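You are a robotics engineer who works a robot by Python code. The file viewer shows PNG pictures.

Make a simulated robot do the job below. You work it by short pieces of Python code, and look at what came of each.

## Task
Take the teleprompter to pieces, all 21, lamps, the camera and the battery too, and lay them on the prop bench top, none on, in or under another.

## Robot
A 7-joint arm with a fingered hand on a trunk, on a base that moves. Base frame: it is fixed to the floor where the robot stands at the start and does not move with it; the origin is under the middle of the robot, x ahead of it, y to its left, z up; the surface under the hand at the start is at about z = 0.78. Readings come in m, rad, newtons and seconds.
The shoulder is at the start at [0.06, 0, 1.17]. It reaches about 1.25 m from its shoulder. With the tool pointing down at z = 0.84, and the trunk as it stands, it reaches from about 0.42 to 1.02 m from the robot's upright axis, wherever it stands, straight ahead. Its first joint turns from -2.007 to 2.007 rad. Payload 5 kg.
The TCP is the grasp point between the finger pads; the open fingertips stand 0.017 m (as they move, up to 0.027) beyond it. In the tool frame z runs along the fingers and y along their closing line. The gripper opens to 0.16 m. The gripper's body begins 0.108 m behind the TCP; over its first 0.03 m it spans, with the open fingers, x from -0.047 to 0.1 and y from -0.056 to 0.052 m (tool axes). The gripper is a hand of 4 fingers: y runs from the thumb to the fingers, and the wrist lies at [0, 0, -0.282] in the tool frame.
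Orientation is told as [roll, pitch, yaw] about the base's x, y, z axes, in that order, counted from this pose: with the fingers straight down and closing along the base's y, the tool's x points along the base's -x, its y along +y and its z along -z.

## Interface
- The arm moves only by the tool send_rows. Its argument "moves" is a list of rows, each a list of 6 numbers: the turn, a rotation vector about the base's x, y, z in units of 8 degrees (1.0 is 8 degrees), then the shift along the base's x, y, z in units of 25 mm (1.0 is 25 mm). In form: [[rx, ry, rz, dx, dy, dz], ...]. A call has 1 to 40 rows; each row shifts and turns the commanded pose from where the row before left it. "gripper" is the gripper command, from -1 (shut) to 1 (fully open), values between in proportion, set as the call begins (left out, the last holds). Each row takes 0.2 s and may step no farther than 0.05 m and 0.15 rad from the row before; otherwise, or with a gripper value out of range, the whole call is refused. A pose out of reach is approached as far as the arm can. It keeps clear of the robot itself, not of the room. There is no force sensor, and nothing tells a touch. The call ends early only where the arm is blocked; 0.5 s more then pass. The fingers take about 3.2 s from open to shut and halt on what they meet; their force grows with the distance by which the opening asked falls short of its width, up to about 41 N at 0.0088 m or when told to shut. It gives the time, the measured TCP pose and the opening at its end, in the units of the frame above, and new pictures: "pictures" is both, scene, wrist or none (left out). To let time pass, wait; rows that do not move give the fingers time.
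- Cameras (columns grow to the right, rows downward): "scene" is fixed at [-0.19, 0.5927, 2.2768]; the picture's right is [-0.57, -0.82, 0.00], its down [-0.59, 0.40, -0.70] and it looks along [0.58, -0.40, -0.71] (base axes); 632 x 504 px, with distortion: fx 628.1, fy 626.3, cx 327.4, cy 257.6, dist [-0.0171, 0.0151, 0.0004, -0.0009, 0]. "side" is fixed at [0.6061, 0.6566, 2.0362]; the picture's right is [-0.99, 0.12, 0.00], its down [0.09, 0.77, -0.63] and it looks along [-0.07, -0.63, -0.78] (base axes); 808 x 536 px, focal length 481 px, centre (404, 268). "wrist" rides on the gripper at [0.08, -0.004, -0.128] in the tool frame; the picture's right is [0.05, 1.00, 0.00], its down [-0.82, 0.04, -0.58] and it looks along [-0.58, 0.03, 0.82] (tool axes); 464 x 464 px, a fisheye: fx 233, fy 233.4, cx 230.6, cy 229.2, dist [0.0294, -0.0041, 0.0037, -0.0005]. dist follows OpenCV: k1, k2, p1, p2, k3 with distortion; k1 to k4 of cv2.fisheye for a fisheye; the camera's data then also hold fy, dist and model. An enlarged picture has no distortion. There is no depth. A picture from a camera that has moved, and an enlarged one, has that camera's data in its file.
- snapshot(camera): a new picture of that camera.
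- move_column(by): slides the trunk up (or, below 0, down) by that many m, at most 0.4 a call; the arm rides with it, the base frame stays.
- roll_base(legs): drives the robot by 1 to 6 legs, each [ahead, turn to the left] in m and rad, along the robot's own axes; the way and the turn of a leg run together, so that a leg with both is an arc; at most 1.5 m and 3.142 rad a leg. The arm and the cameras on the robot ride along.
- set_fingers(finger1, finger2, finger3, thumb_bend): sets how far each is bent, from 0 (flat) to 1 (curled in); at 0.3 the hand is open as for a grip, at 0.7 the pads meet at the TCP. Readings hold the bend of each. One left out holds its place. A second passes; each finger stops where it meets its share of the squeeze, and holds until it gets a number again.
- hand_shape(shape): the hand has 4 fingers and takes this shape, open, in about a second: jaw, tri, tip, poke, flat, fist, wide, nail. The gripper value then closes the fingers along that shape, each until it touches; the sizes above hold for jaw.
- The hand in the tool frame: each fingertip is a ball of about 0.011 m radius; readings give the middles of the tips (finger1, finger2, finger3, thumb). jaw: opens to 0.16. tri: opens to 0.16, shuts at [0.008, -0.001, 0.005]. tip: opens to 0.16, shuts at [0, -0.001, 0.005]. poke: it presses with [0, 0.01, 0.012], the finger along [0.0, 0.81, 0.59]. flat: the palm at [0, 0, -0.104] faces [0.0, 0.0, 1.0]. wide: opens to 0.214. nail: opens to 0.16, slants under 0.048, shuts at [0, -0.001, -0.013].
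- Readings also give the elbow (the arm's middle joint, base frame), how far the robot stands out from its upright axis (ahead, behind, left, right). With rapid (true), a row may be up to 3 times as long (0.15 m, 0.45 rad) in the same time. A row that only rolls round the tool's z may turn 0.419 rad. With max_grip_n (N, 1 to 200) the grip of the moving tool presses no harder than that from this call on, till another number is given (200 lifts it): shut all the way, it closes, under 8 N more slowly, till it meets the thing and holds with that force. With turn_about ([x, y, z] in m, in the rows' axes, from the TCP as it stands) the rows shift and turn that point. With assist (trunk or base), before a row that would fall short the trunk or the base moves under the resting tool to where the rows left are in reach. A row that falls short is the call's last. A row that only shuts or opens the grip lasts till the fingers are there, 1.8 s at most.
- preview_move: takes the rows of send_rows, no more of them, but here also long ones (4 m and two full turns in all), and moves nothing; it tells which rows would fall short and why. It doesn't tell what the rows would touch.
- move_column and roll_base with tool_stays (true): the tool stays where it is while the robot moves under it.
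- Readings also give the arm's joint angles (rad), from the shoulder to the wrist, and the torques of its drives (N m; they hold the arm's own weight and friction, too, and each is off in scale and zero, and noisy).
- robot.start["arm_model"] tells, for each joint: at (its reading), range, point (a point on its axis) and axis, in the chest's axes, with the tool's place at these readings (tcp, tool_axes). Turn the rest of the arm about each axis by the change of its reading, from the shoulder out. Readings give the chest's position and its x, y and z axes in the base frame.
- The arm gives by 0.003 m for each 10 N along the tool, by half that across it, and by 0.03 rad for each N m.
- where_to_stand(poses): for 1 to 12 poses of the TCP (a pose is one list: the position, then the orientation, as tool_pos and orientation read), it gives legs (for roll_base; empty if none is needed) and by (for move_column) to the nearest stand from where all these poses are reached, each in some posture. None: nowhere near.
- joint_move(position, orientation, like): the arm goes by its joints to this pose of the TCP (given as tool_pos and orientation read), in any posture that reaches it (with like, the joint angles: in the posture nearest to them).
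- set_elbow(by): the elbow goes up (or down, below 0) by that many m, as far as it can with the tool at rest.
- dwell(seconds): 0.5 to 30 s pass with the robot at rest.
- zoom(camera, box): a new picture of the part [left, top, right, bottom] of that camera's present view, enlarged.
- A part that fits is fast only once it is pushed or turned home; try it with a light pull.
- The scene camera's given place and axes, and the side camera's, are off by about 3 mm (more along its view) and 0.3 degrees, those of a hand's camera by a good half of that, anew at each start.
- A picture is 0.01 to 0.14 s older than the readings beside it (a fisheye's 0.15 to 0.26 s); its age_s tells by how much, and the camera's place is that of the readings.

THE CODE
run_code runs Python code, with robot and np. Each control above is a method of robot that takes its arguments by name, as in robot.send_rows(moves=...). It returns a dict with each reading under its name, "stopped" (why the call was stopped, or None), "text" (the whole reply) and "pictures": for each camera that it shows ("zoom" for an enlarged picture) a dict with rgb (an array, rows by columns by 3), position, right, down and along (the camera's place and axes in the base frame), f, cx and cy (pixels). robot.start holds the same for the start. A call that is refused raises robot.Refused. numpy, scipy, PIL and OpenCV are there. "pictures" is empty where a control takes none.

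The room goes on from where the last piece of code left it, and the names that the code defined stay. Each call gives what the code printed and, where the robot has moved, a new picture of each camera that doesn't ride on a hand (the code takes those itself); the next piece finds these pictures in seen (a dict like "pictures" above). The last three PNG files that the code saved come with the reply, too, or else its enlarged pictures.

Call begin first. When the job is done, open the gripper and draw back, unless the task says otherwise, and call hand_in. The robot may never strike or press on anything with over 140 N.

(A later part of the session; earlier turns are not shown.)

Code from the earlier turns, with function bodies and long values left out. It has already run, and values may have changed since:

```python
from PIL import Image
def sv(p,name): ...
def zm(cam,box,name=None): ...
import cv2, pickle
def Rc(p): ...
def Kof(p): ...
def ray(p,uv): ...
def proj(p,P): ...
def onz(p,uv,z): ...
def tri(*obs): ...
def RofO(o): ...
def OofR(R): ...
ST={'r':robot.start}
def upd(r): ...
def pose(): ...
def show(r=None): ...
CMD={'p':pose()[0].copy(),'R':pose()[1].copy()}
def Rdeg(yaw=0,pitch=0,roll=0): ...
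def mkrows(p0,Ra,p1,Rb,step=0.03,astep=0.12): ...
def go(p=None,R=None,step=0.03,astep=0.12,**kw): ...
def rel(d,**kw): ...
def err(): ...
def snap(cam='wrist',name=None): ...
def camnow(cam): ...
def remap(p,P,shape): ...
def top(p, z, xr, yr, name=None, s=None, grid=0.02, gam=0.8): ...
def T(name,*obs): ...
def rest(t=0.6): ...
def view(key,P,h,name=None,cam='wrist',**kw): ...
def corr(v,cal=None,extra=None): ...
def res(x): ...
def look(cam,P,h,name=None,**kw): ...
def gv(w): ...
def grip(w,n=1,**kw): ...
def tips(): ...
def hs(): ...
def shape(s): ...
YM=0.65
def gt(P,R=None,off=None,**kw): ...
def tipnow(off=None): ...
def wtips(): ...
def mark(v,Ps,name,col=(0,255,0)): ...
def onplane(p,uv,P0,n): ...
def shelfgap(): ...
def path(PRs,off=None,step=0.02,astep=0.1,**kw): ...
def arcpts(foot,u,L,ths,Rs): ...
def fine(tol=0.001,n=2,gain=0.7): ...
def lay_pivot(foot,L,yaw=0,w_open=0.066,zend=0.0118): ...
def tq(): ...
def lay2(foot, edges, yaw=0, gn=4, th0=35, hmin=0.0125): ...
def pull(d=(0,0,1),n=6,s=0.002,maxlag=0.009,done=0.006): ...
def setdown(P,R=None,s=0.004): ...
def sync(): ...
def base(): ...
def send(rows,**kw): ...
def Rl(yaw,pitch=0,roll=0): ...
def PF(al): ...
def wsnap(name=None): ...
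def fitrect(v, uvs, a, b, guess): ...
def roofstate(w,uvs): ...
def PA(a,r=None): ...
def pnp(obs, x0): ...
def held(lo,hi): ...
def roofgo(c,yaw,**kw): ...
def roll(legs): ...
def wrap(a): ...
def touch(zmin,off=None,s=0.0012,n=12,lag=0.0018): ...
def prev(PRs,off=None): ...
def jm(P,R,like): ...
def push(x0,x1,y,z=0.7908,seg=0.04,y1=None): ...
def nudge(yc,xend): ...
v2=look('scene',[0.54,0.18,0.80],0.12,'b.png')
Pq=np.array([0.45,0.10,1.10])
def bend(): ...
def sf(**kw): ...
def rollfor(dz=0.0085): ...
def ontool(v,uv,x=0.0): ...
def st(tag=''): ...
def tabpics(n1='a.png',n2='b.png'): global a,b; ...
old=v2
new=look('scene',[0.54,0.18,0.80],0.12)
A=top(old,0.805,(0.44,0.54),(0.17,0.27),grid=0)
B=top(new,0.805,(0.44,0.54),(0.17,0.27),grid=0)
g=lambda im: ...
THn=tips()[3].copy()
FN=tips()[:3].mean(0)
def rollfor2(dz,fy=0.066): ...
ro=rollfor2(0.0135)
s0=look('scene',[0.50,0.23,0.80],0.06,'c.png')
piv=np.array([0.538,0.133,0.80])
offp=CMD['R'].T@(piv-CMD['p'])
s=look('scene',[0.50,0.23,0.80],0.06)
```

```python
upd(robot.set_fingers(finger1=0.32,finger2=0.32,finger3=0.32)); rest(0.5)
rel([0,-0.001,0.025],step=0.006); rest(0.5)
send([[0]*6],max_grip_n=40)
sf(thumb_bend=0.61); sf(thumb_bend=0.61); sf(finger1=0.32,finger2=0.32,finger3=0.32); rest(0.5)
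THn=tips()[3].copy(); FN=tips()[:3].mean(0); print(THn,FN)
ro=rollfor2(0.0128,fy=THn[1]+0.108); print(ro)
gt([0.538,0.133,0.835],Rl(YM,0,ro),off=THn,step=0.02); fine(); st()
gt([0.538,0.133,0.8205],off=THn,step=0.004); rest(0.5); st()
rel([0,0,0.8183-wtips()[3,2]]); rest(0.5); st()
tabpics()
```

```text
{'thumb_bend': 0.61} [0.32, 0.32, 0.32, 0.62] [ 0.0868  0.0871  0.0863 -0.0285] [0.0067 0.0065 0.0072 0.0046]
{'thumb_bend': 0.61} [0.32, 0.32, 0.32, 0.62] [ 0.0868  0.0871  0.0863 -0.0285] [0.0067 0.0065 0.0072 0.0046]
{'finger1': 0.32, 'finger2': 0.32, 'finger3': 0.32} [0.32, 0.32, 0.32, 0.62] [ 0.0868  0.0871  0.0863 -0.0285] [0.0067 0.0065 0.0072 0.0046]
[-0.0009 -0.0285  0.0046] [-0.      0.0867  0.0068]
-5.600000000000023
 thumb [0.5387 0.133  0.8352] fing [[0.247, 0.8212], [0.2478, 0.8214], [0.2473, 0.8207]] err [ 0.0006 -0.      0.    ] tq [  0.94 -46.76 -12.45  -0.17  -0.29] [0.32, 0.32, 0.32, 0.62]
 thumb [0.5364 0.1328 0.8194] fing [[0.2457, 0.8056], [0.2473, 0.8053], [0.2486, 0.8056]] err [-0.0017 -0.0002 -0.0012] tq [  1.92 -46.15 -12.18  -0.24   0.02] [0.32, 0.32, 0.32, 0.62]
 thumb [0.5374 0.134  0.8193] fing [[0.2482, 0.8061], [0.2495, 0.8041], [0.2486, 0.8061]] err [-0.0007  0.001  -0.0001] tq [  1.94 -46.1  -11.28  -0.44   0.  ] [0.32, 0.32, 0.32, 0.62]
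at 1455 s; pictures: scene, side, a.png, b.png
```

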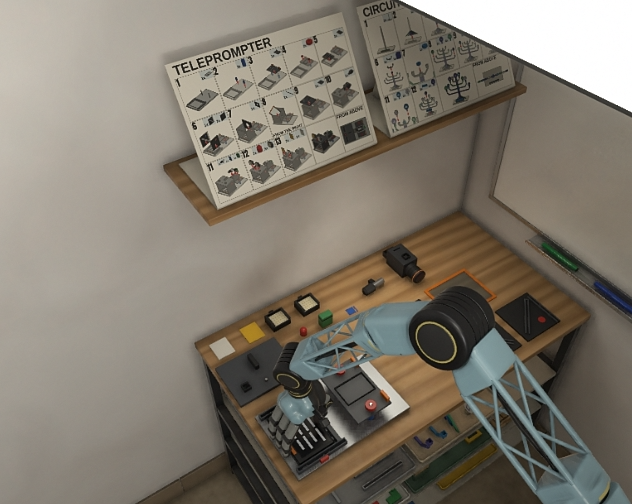

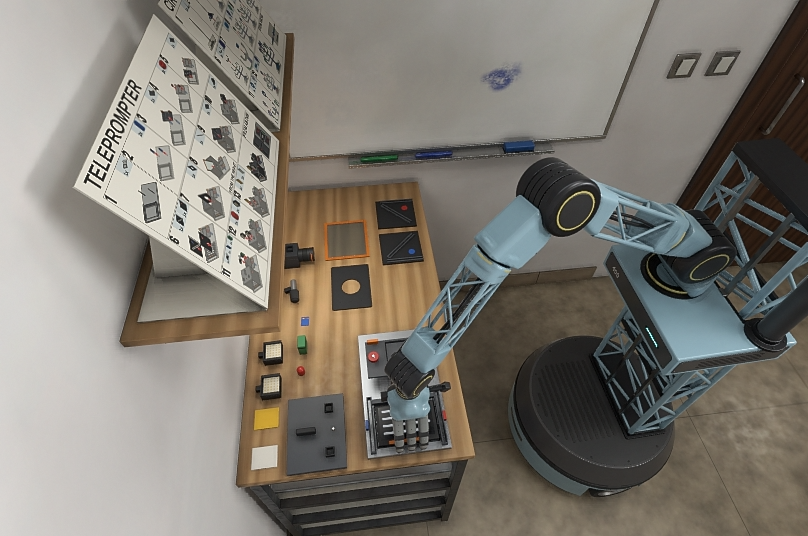

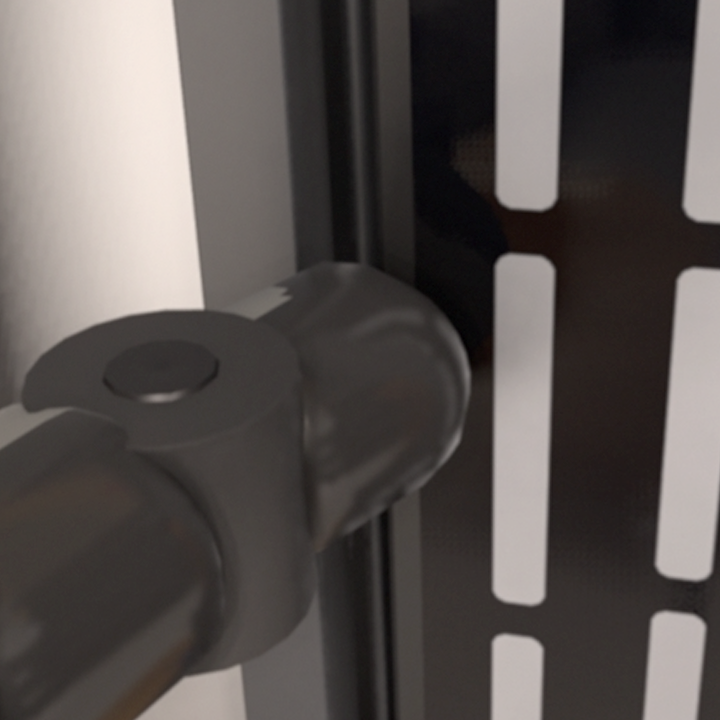

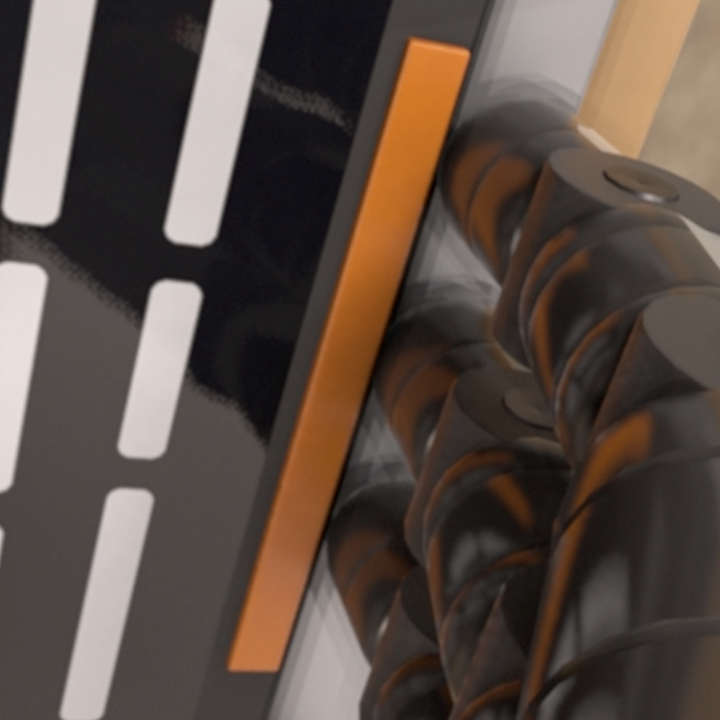

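```python
gt([0.538,0.1338,0.8170],Rl(YM,0,-4.3),off=THn,astep=0.01); rest(0.5); st()
send([[0]*6],max_grip_n=26)
upd(robot.set_fingers(finger1=0.35,finger2=0.35,finger3=0.35,thumb_bend=0.63)); rest(0.5); st('a')
upd(robot.set_fingers(finger1=0.37,finger2=0.37,finger3=0.37,thumb_bend=0.65)); rest(0.5); st('b'); rest(0.6); st('b')
print(tips())
tabpics()
s=look('scene',[0.50,0.23,0.80],0.06)
Image.fromarray(np.hstack([s0['rgb'],s['rgb']])).save('c.png')
```

```text
thumb [0.5377 0.1343 0.8211] fing [[0.2475, 0.8068], [0.2475, 0.8069], [0.249, 0.806]] err [-0.0001 -0.0021 -0.0001] tq [ -3.38 -46.85 -12.48   0.72  -1.28] [0.31, 0.31, 0.31, 0.6]
a thumb [0.5353 0.1347 0.8188] fing [[0.2443, 0.8092], [0.2443, 0.8089], [0.245, 0.8085]] err [-0.0014  0.0016  0.0008] tq [  1.65 -45.39 -10.74  -0.43  -0.17] [0.35, 0.35, 0.35, 0.61]
b thumb [0.5376 0.1372 0.8188] fing [[0.2436, 0.8104], [0.2438, 0.8096], [0.2449, 0.8096]] err [0.0007 0.0017 0.0026] tq [  1.79 -41.49  -9.34  -0.09  -0.56] [0.36, 0.35, 0.35, 0.65]
b thumb [0.5376 0.1372 0.8188] fing [[0.2436, 0.8104], [0.2438, 0.8096], [0.2449, 0.8096]] err [0.0007 0.0017 0.0026] tq [  1.68 -41.33  -9.62  -0.15  -0.44] [0.36, 0.35, 0.35, 0.65]
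[[ 0.0304  0.0803  0.0054]
 [ 0.0006  0.0802  0.0063]
 [-0.0298  0.081   0.0064]
 [ 0.0002 -0.0268  0.0054]]
at 1461 s; pictures: scene, side, a.png, b.png, c.png
```

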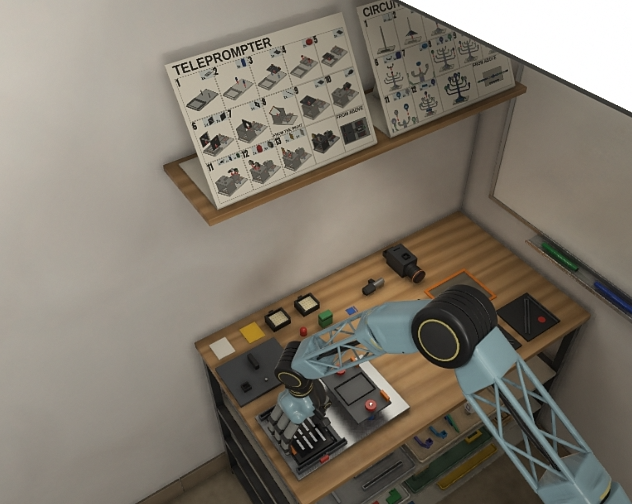

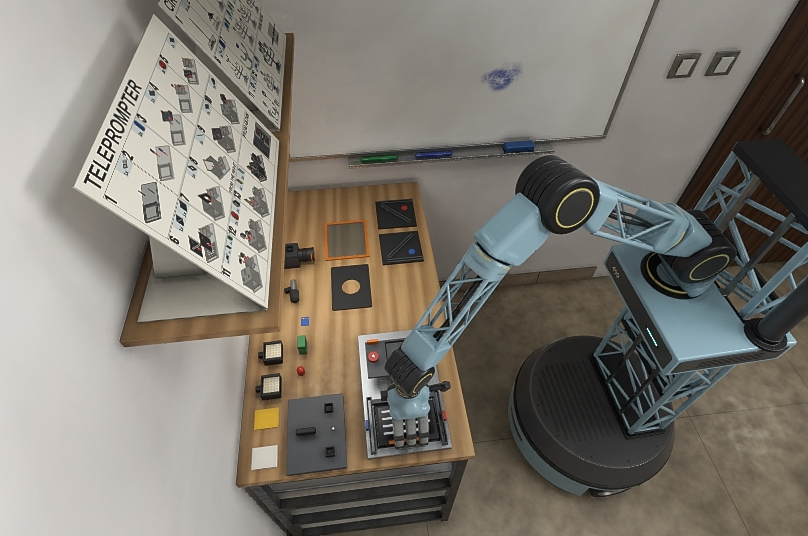

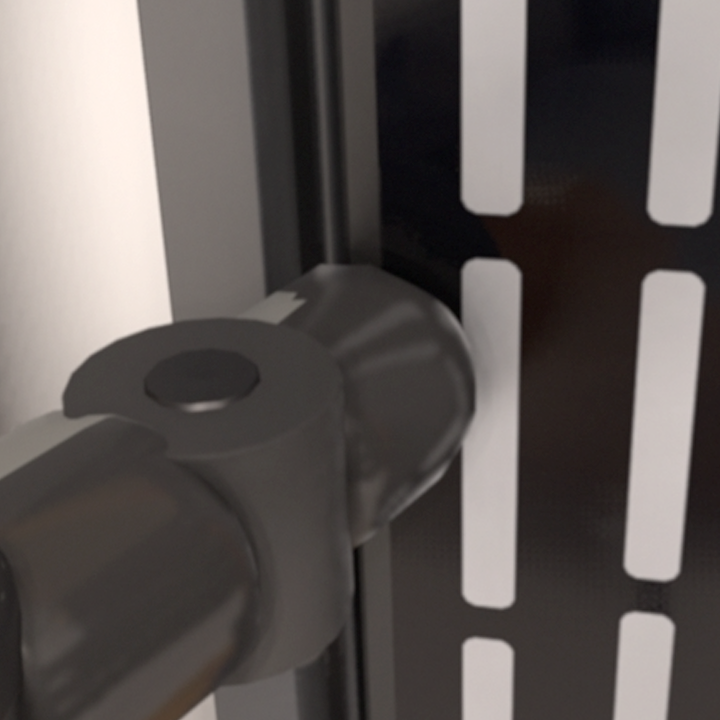

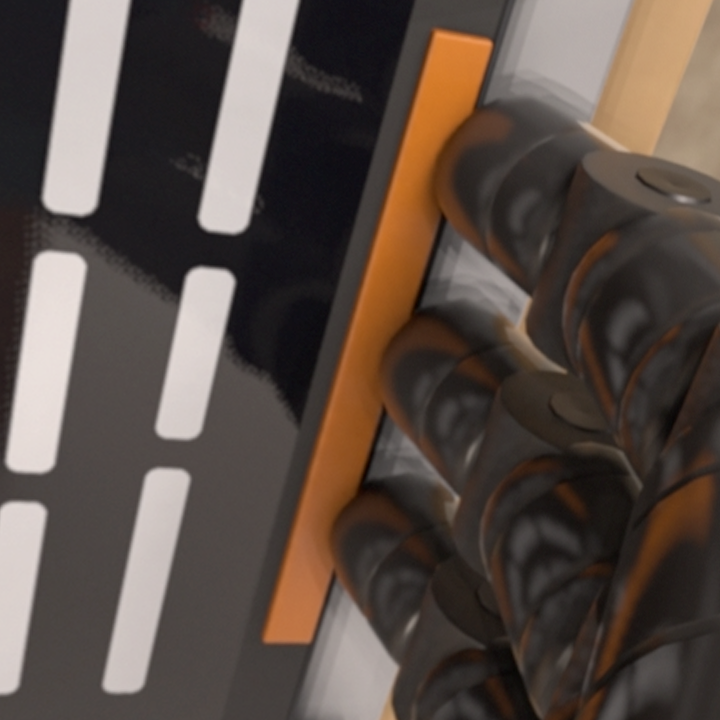

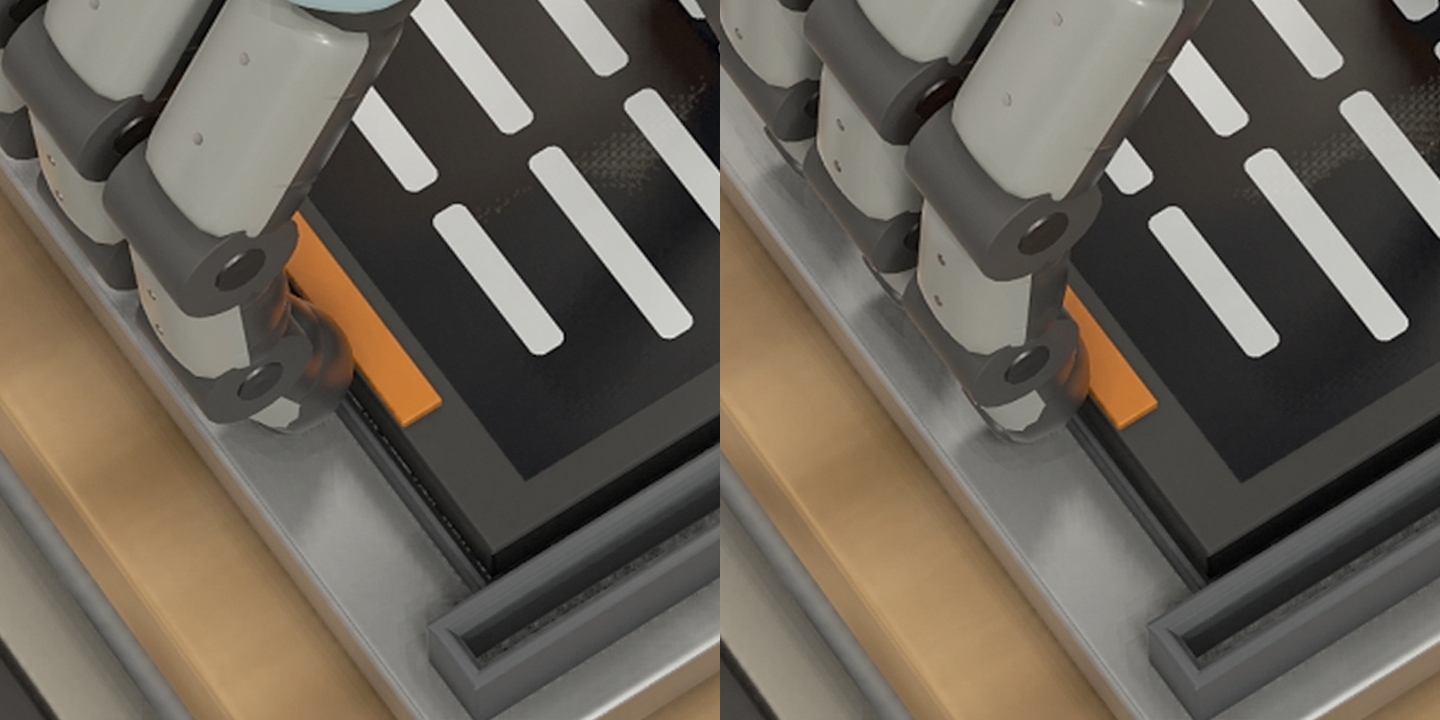

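```python
s0=s
piv=np.array([0.538,0.1335,0.80]); offp=CMD['R'].T@(piv-CMD['p'])
for dr in (1.2,2.4):
    gt(piv,Rl(YM,0,-4.3+dr),off=offp,astep=0.008); rest(0.5); st(dr)
tabpics()
s=look('scene',[0.50,0.23,0.80],0.06)
Image.fromarray(np.hstack([s0['rgb'],s['rgb']])).save('c.png')
```

```text
1.2 thumb [0.5389 0.1366 0.819 ] fing [[0.2415, 0.8136], [0.2415, 0.8133], [0.2421, 0.8132]] err [0.002  0.0015 0.003 ] tq [  1.19 -40.8  -10.8   -0.34  -1.43] [0.36, 0.36, 0.36, 0.65]
2.4 thumb [0.5373 0.1371 0.8192] fing [[0.2329, 0.8169], [0.2337, 0.8164], [0.2336, 0.8173]] err [-0.0001 -0.0011  0.0041] tq [ -4.19 -39.02  -9.89   0.49  -1.91] [0.39, 0.39, 0.39, 0.66]
at 1464 s; pictures: scene, side, a.png, b.png, c.png
```

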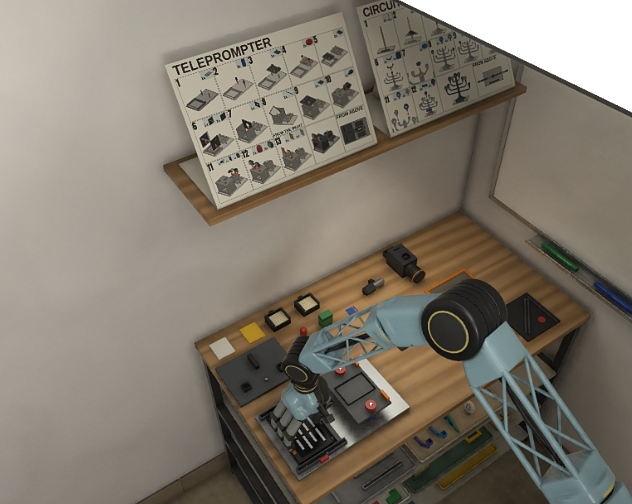

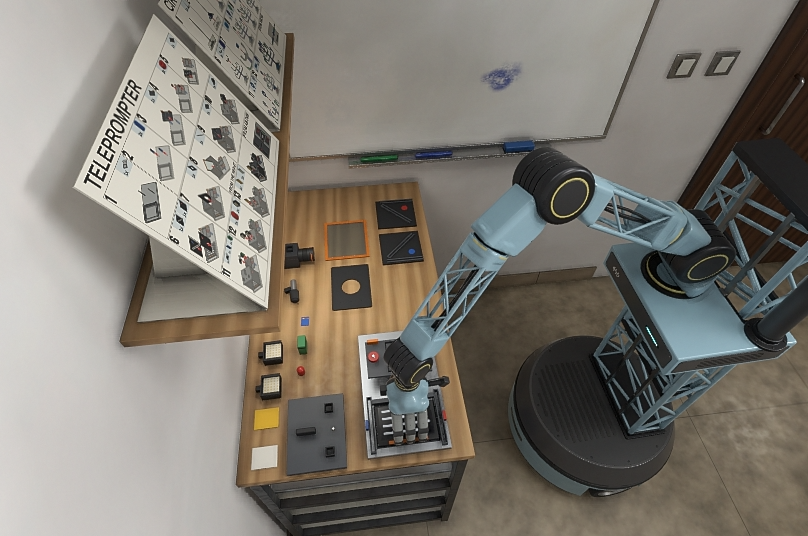

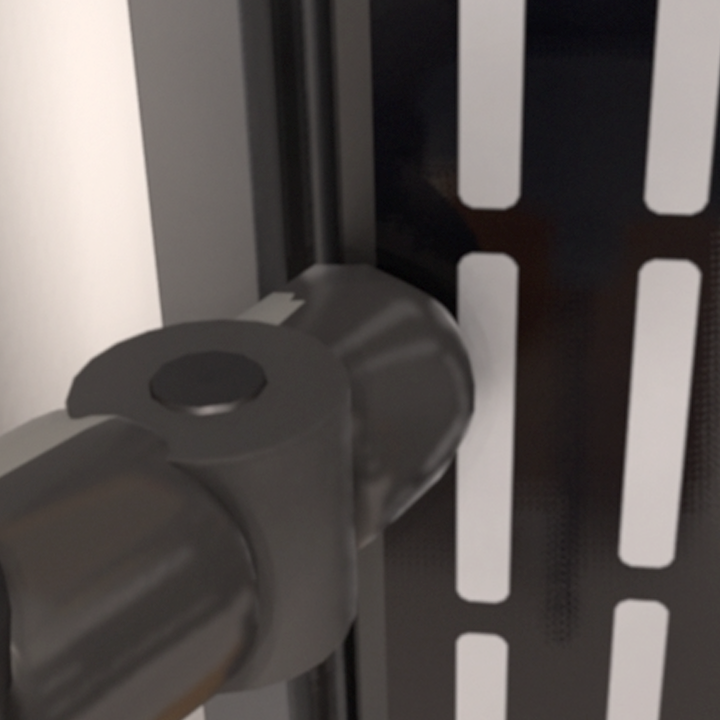

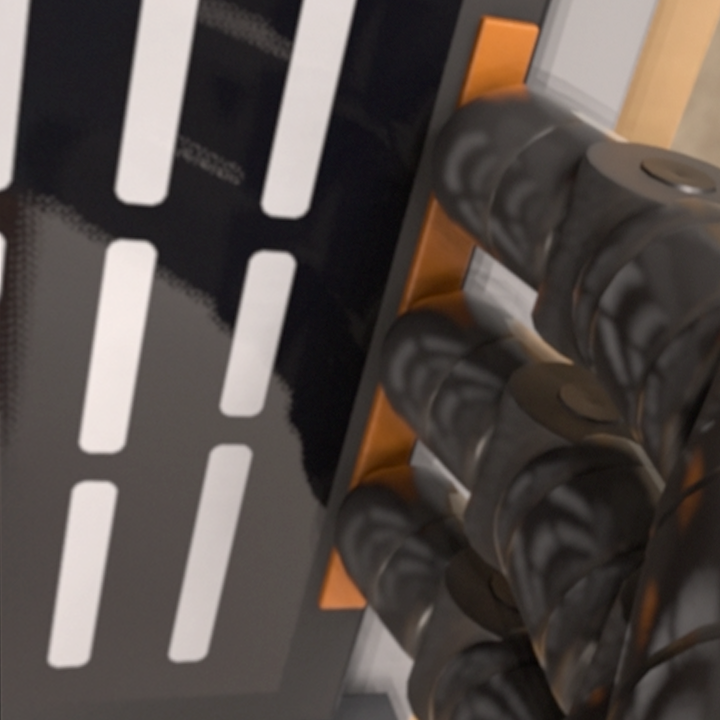

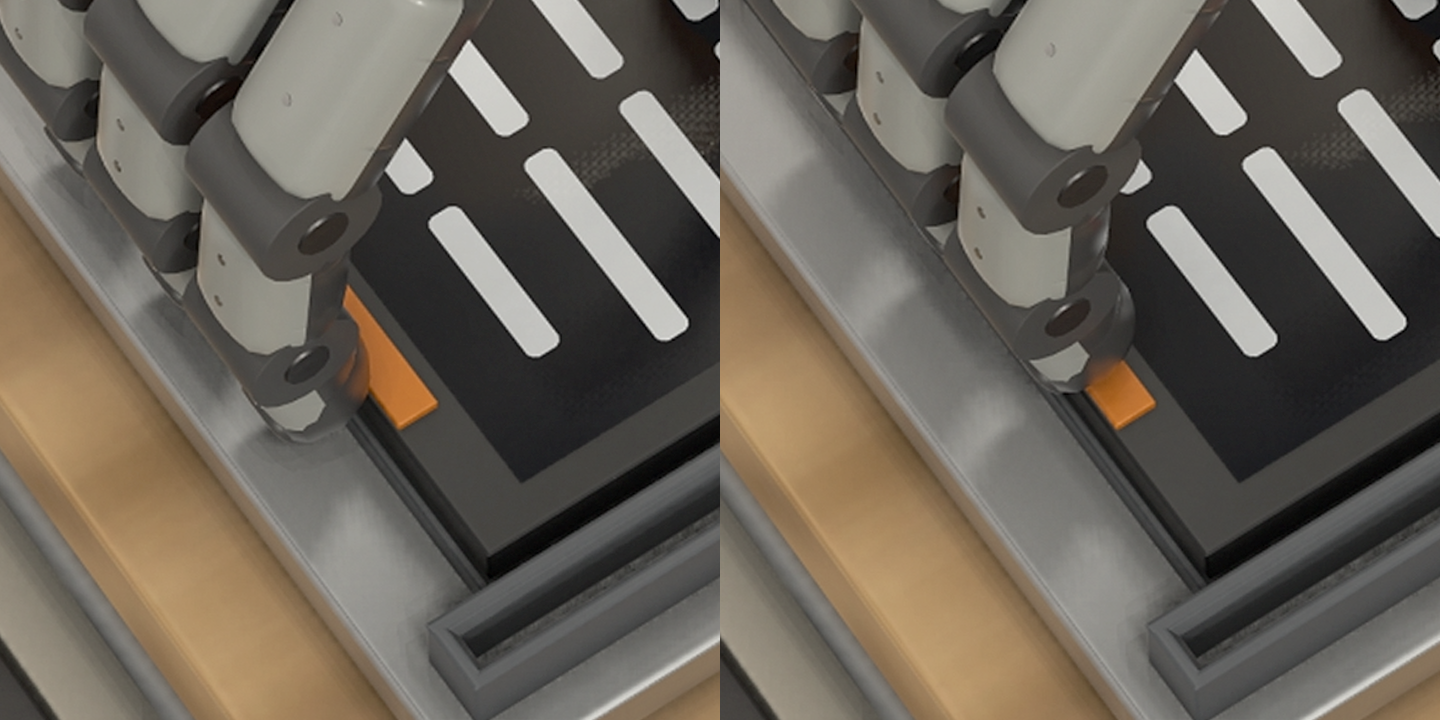

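```python
upd(robot.set_fingers(finger1=0.33,finger2=0.33,finger3=0.33,thumb_bend=0.58)); rest(0.5)
rel([0,0,0.03],step=0.008); rest(0.5)
send([[0]*6],max_grip_n=30)
gt([0.53,0.16,0.95],Rl(YM),step=0.03)
shape('jaw'); grip(0.068,n=2); rest(1.0)
path([([0.47,0.10,1.05],Rl(-60)),(Pq,Rl(-90,59,0))],step=0.03); rest(0.6)
print(bend(),tips(),ST['r']['gripper_width'])
W=wtips()
def prof(P,name):
    v=look('side',P,0.03); p,R=pose()
    g=np.mgrid[0:600,0:600]; s=12000.
    X=P[None,None,:]+((g[1]-300)/s)[...,None]*R[:,1]+((g[0]-300)/s)[...,None]*R[:,2]
    im=np.ascontiguousarray(remap(v['src'],X,(600,600))); im=(255*(im/255.)**0.7).astype(np.uint8); ov=im.copy()
    for k in range(0,601,60): cv2.line(ov,(k,0),(k,600),(0,255,255),1); cv2.line(ov,(0,k),(600,k),(0,255,255),1)
    return cv2.addWeighted(im,0.75,ov,0.25,0)
Image.fromarray(np.hstack([prof(W[3],''),prof(W[0],'')])).save('a.png')
c=look('side',(W[0]+W[3])/2,0.13,'c.png')
```

```text
[0.53, 0.53, 0.53, 0.53] [[ 0.0293  0.0447  0.0064]
 [-0.0003  0.0446  0.0064]
 [-0.0291  0.0442  0.0063]
 [ 0.0003 -0.0461  0.0038]] 0.0674
at 1479 s; pictures: scene, side, a.png, c.png
```

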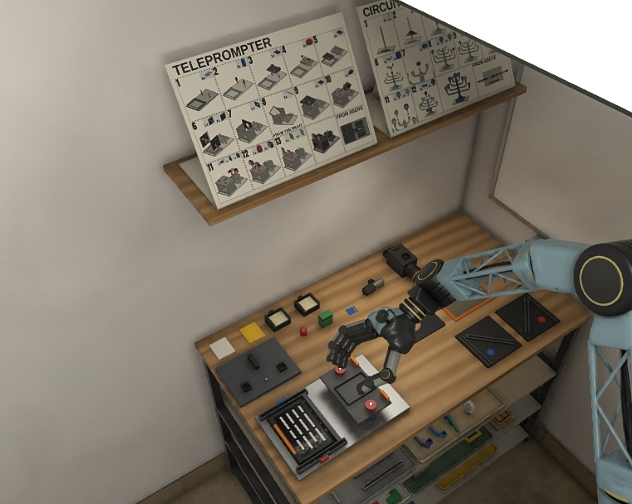

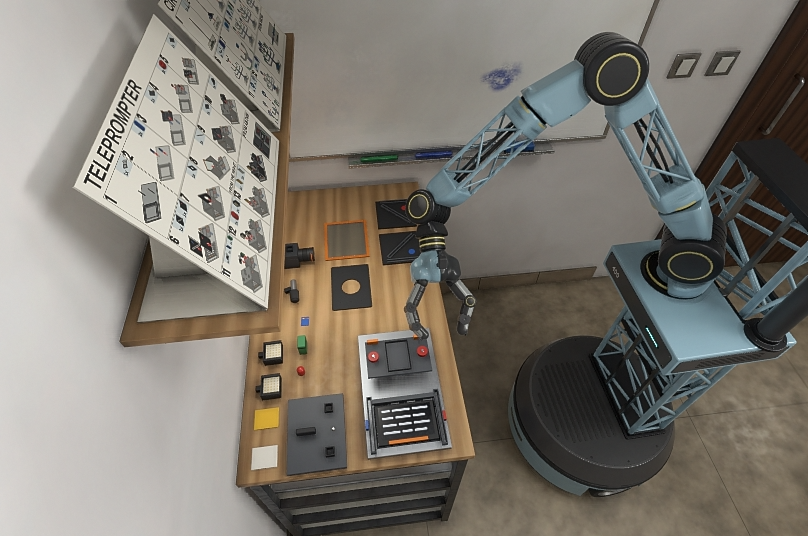

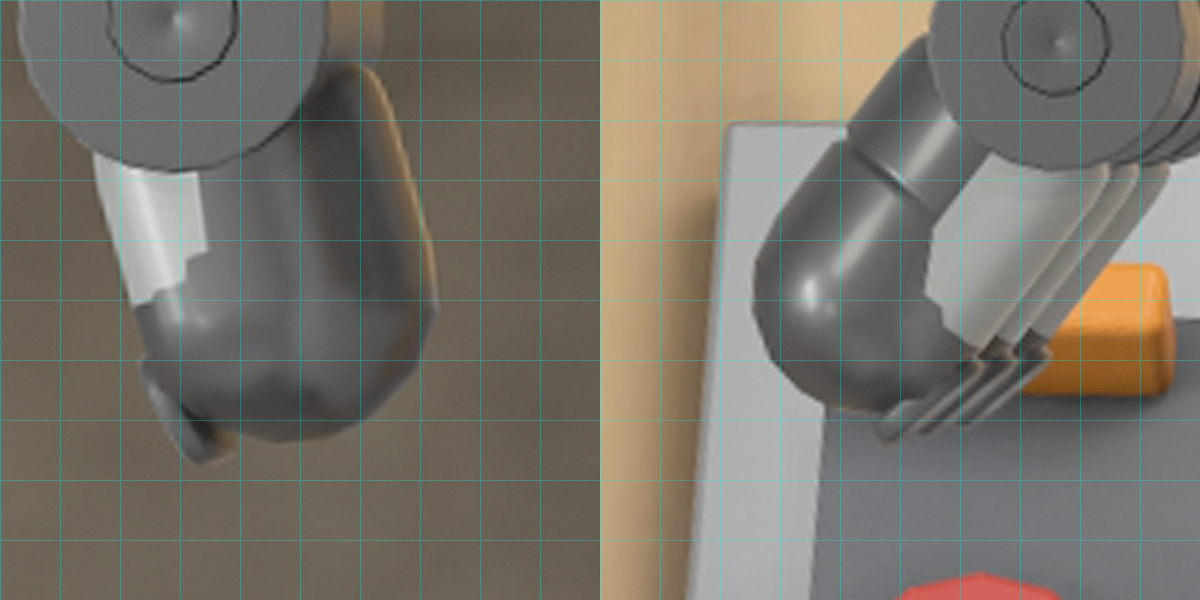

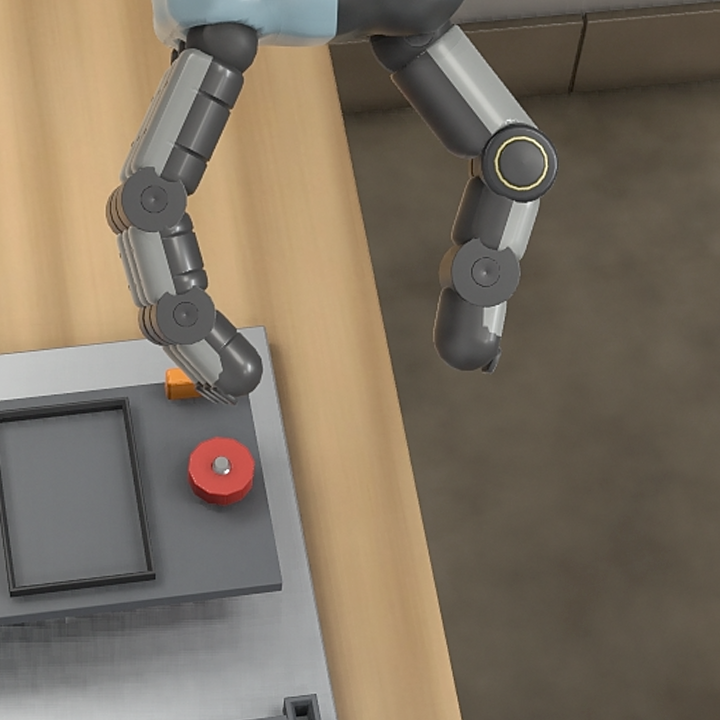

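```python
path([([0.50,0.14,1.02],Rl(-50)),([0.538,0.188,0.88],Rl(YM))],step=0.03)
grip(0.078,n=2,max_grip_n=22); rest(0.8)
THn=tips()[3].copy(); FN=tips()[:3].mean(0); print(THn,FN)
gt([0.538,0.1378,0.828],Rl(YM,0,0.2),off=THn,step=0.015); fine(); st()
gt([0.538,0.1378,0.8205],off=THn,step=0.003); rest(0.5); st()
for i in range(4):
    rel([0,0,-0.0012]); rest(0.5); st()
    if tq()[3]>-10.6: break
tabpics()
```

```text
[ 0.0002 -0.0523  0.0039] [0.     0.0489 0.0056]
 thumb [0.5387 0.1385 0.8281] fing [[0.2394, 0.8265], [0.2396, 0.827], [0.24, 0.826]] err [0.0006 0.0007 0.    ] tq [  0.9  -47.63 -12.18  -0.05  -0.38] [0.51, 0.51, 0.51, 0.5]
 thumb [0.5385 0.1383 0.8184] fing [[0.2392, 0.8168], [0.2394, 0.8173], [0.2398, 0.8163]] err [ 0.0004  0.0005 -0.0022] tq [  1.42 -46.78 -11.28   0.04  -0.39] [0.51, 0.51, 0.51, 0.5]
 thumb [0.5381 0.1389 0.8185] fing [[0.2415, 0.8158], [0.24, 0.8176], [0.2416, 0.8165]] err [-0.      0.0011 -0.0008] tq [  0.49 -46.15 -11.5   -0.06  -0.39] [0.5, 0.51, 0.5, 0.5]
 thumb [0.5385 0.1394 0.8169] fing [[0.2412, 0.8156], [0.2401, 0.8176], [0.2417, 0.8165]] err [0.0001 0.0012 0.0005] tq [  0.72 -45.03 -11.85  -0.06  -0.39] [0.5, 0.51, 0.5, 0.51]
 thumb [0.5386 0.1389 0.8178] fing [[0.2405, 0.8142], [0.2422, 0.8144], [0.2414, 0.8155]] err [0.0002 0.0009 0.0006] tq [  0.46 -44.13 -11.37  -0.15  -0.34] [0.5, 0.5, 0.51, 0.5]
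 thumb [0.5388 0.1393 0.8175] fing [[0.2401, 0.8143], [0.2406, 0.8155], [0.2416, 0.8144]] err [0.0004 0.0013 0.0016] tq [  0.62 -42.65 -10.2   -0.22  -0.46] [0.51, 0.51, 0.5, 0.5]
at 1494 s; pictures: scene, side, a.png, b.png
```

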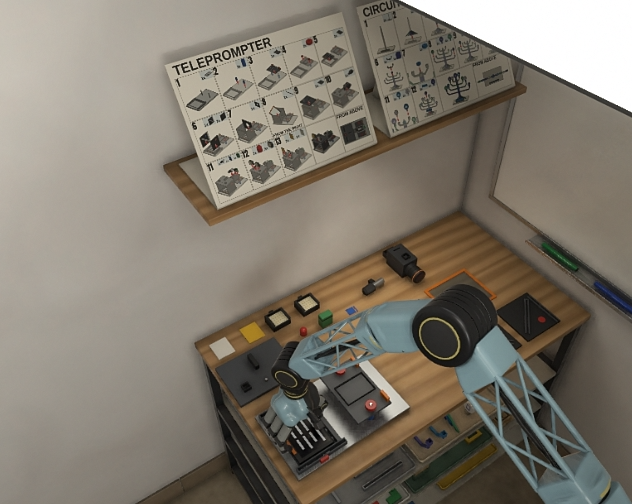

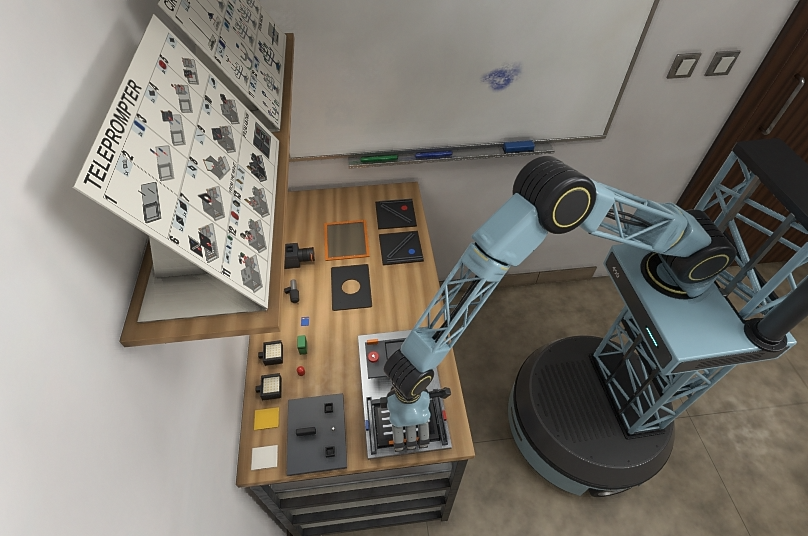

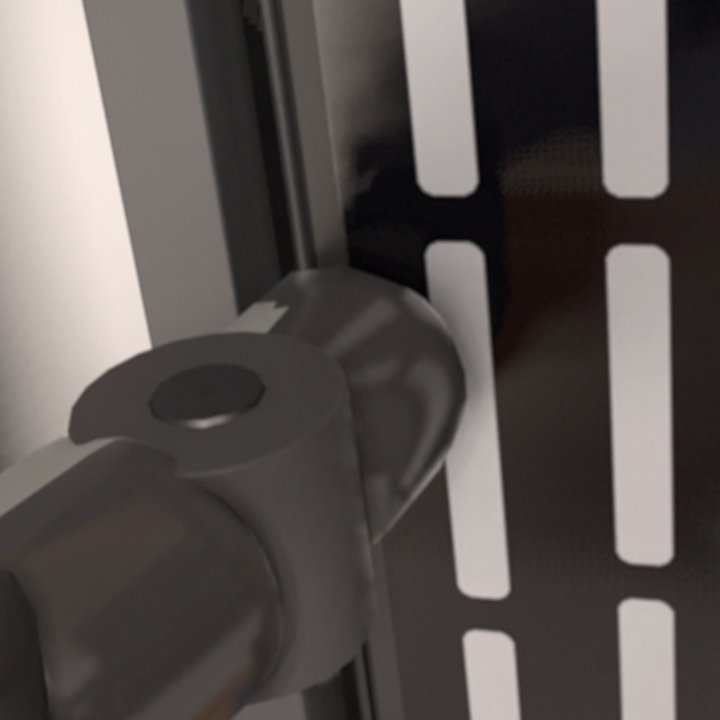

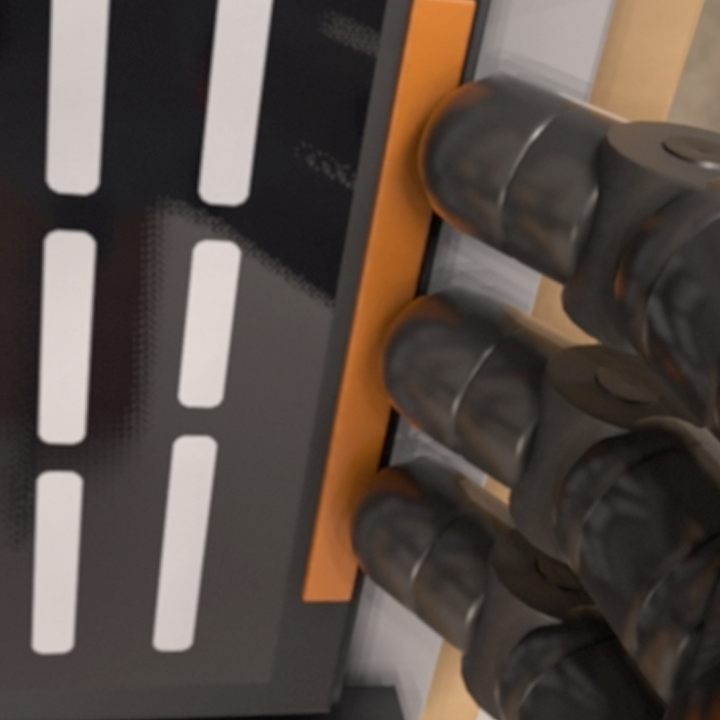

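```python
for w_ in (0.073,0.068,0.062):
    grip(w_,n=2); rest(0.6); st(w_); print(ST['r']['gripper_width'])
tabpics()
s0=look('scene',[0.50,0.23,0.80],0.06,'c.png')
```

```text
0.073 thumb [0.5389 0.1391 0.8174] fing [[0.2396, 0.815], [0.2404, 0.8153], [0.2403, 0.8151]] err [0.0005 0.0011 0.0014] tq [  0.78 -41.48 -10.61  -0.11  -0.77] [0.51, 0.51, 0.51, 0.5]
0.0778
0.068 thumb [0.5389 0.1391 0.8174] fing [[0.2396, 0.815], [0.2404, 0.8153], [0.2403, 0.8151]] err [0.0005 0.0011 0.0014] tq [  0.8  -41.53 -10.48  -0.08  -0.81] [0.51, 0.51, 0.51, 0.5]
0.0778
0.062 thumb [0.5389 0.1391 0.8174] fing [[0.2396, 0.815], [0.2404, 0.8153], [0.2403, 0.8151]] err [0.0005 0.0011 0.0014] tq [  0.82 -41.67 -10.54  -0.15  -0.72] [0.51, 0.51, 0.51, 0.5]
0.0778
at 1498 s; pictures: scene, side, a.png, b.png, c.png
```

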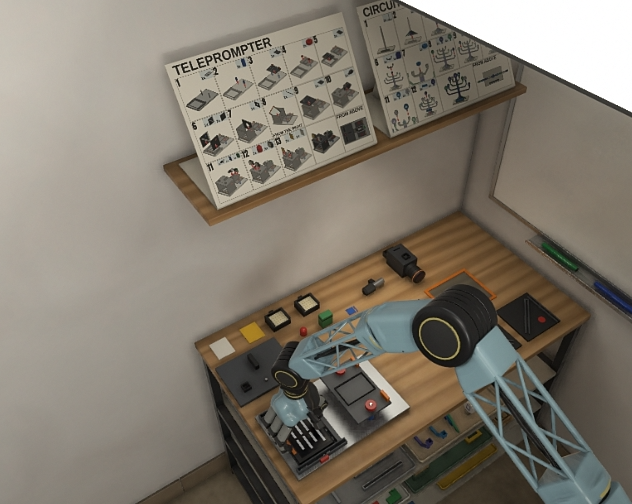

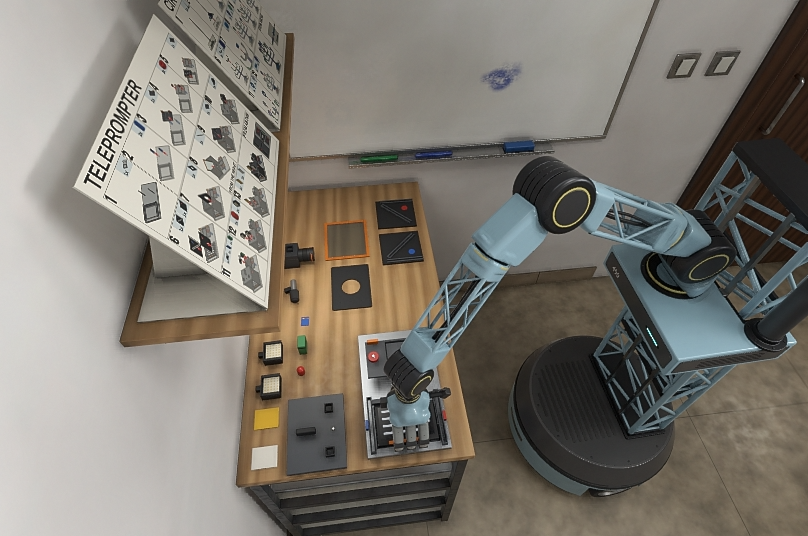

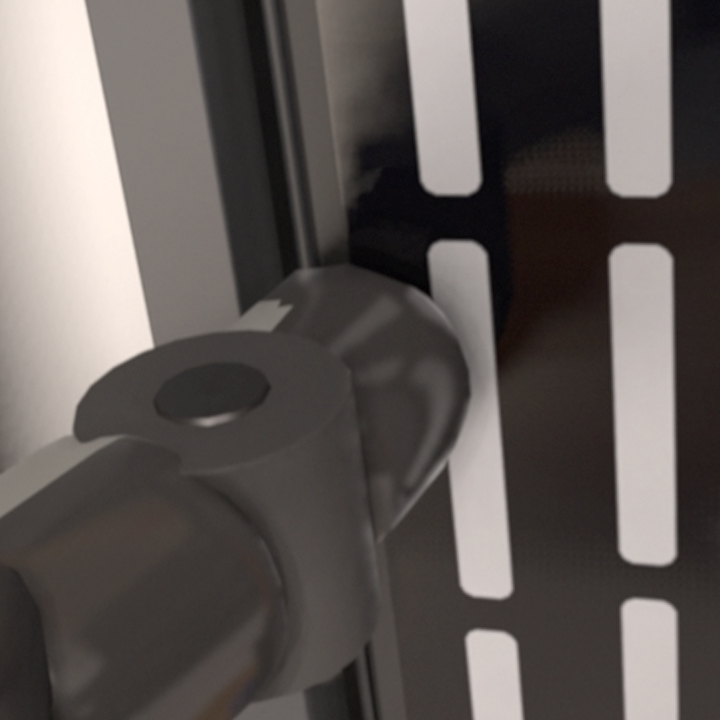

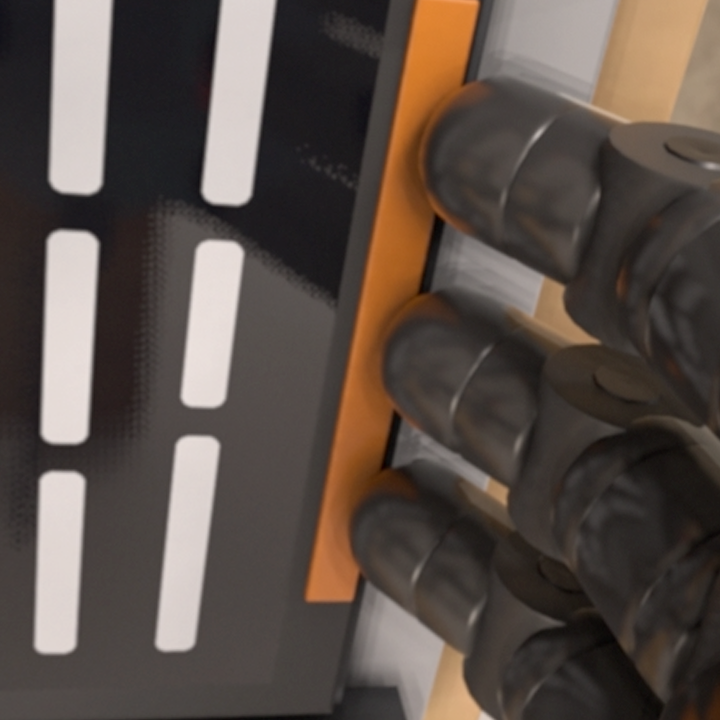

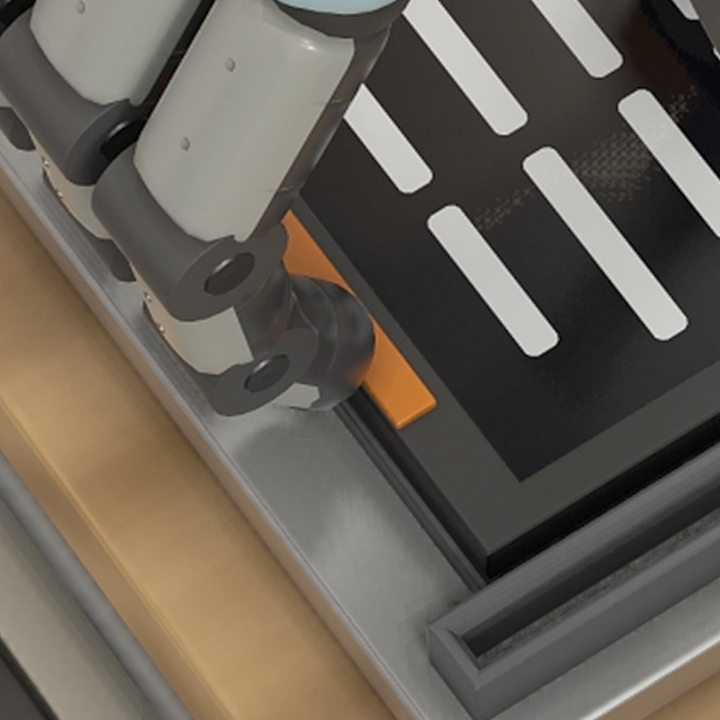

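```python
for i in range(6):
    rel([0,0,0.0007]); rest(0.6); st(i); print(ST['r']['gripper_width'])
    if ST['r']['gripper_width']<0.0745: break
tabpics()
s=look('scene',[0.50,0.23,0.80],0.06)
Image.fromarray(np.hstack([s0['rgb'],s['rgb']])).save('c.png')
```

```text
0 thumb [0.5387 0.1393 0.8173] fing [[0.2398, 0.815], [0.2406, 0.8153], [0.2405, 0.8153]] err [0.0003 0.0013 0.0007] tq [  0.18 -41.91  -9.77   0.17  -0.44] [0.51, 0.51, 0.51, 0.5]
0.0778
1 thumb [0.5374 0.1401 0.8184] fing [[0.2406, 0.8161], [0.2398, 0.8162], [0.2402, 0.8167]] err [-0.001   0.0021  0.0011] tq [ -0.41 -43.57  -9.86   0.17  -0.44] [0.51, 0.51, 0.51, 0.5]
0.0775
2 thumb [0.5393 0.1394 0.817 ] fing [[0.2374, 0.8159], [0.2376, 0.8155], [0.2378, 0.816]] err [ 0.0005  0.0011 -0.0003] tq [ -2.11 -42.71 -10.46   0.28  -0.99] [0.52, 0.52, 0.52, 0.51]
0.0743
at 1501 s; pictures: scene, side, a.png, b.png, c.png
```

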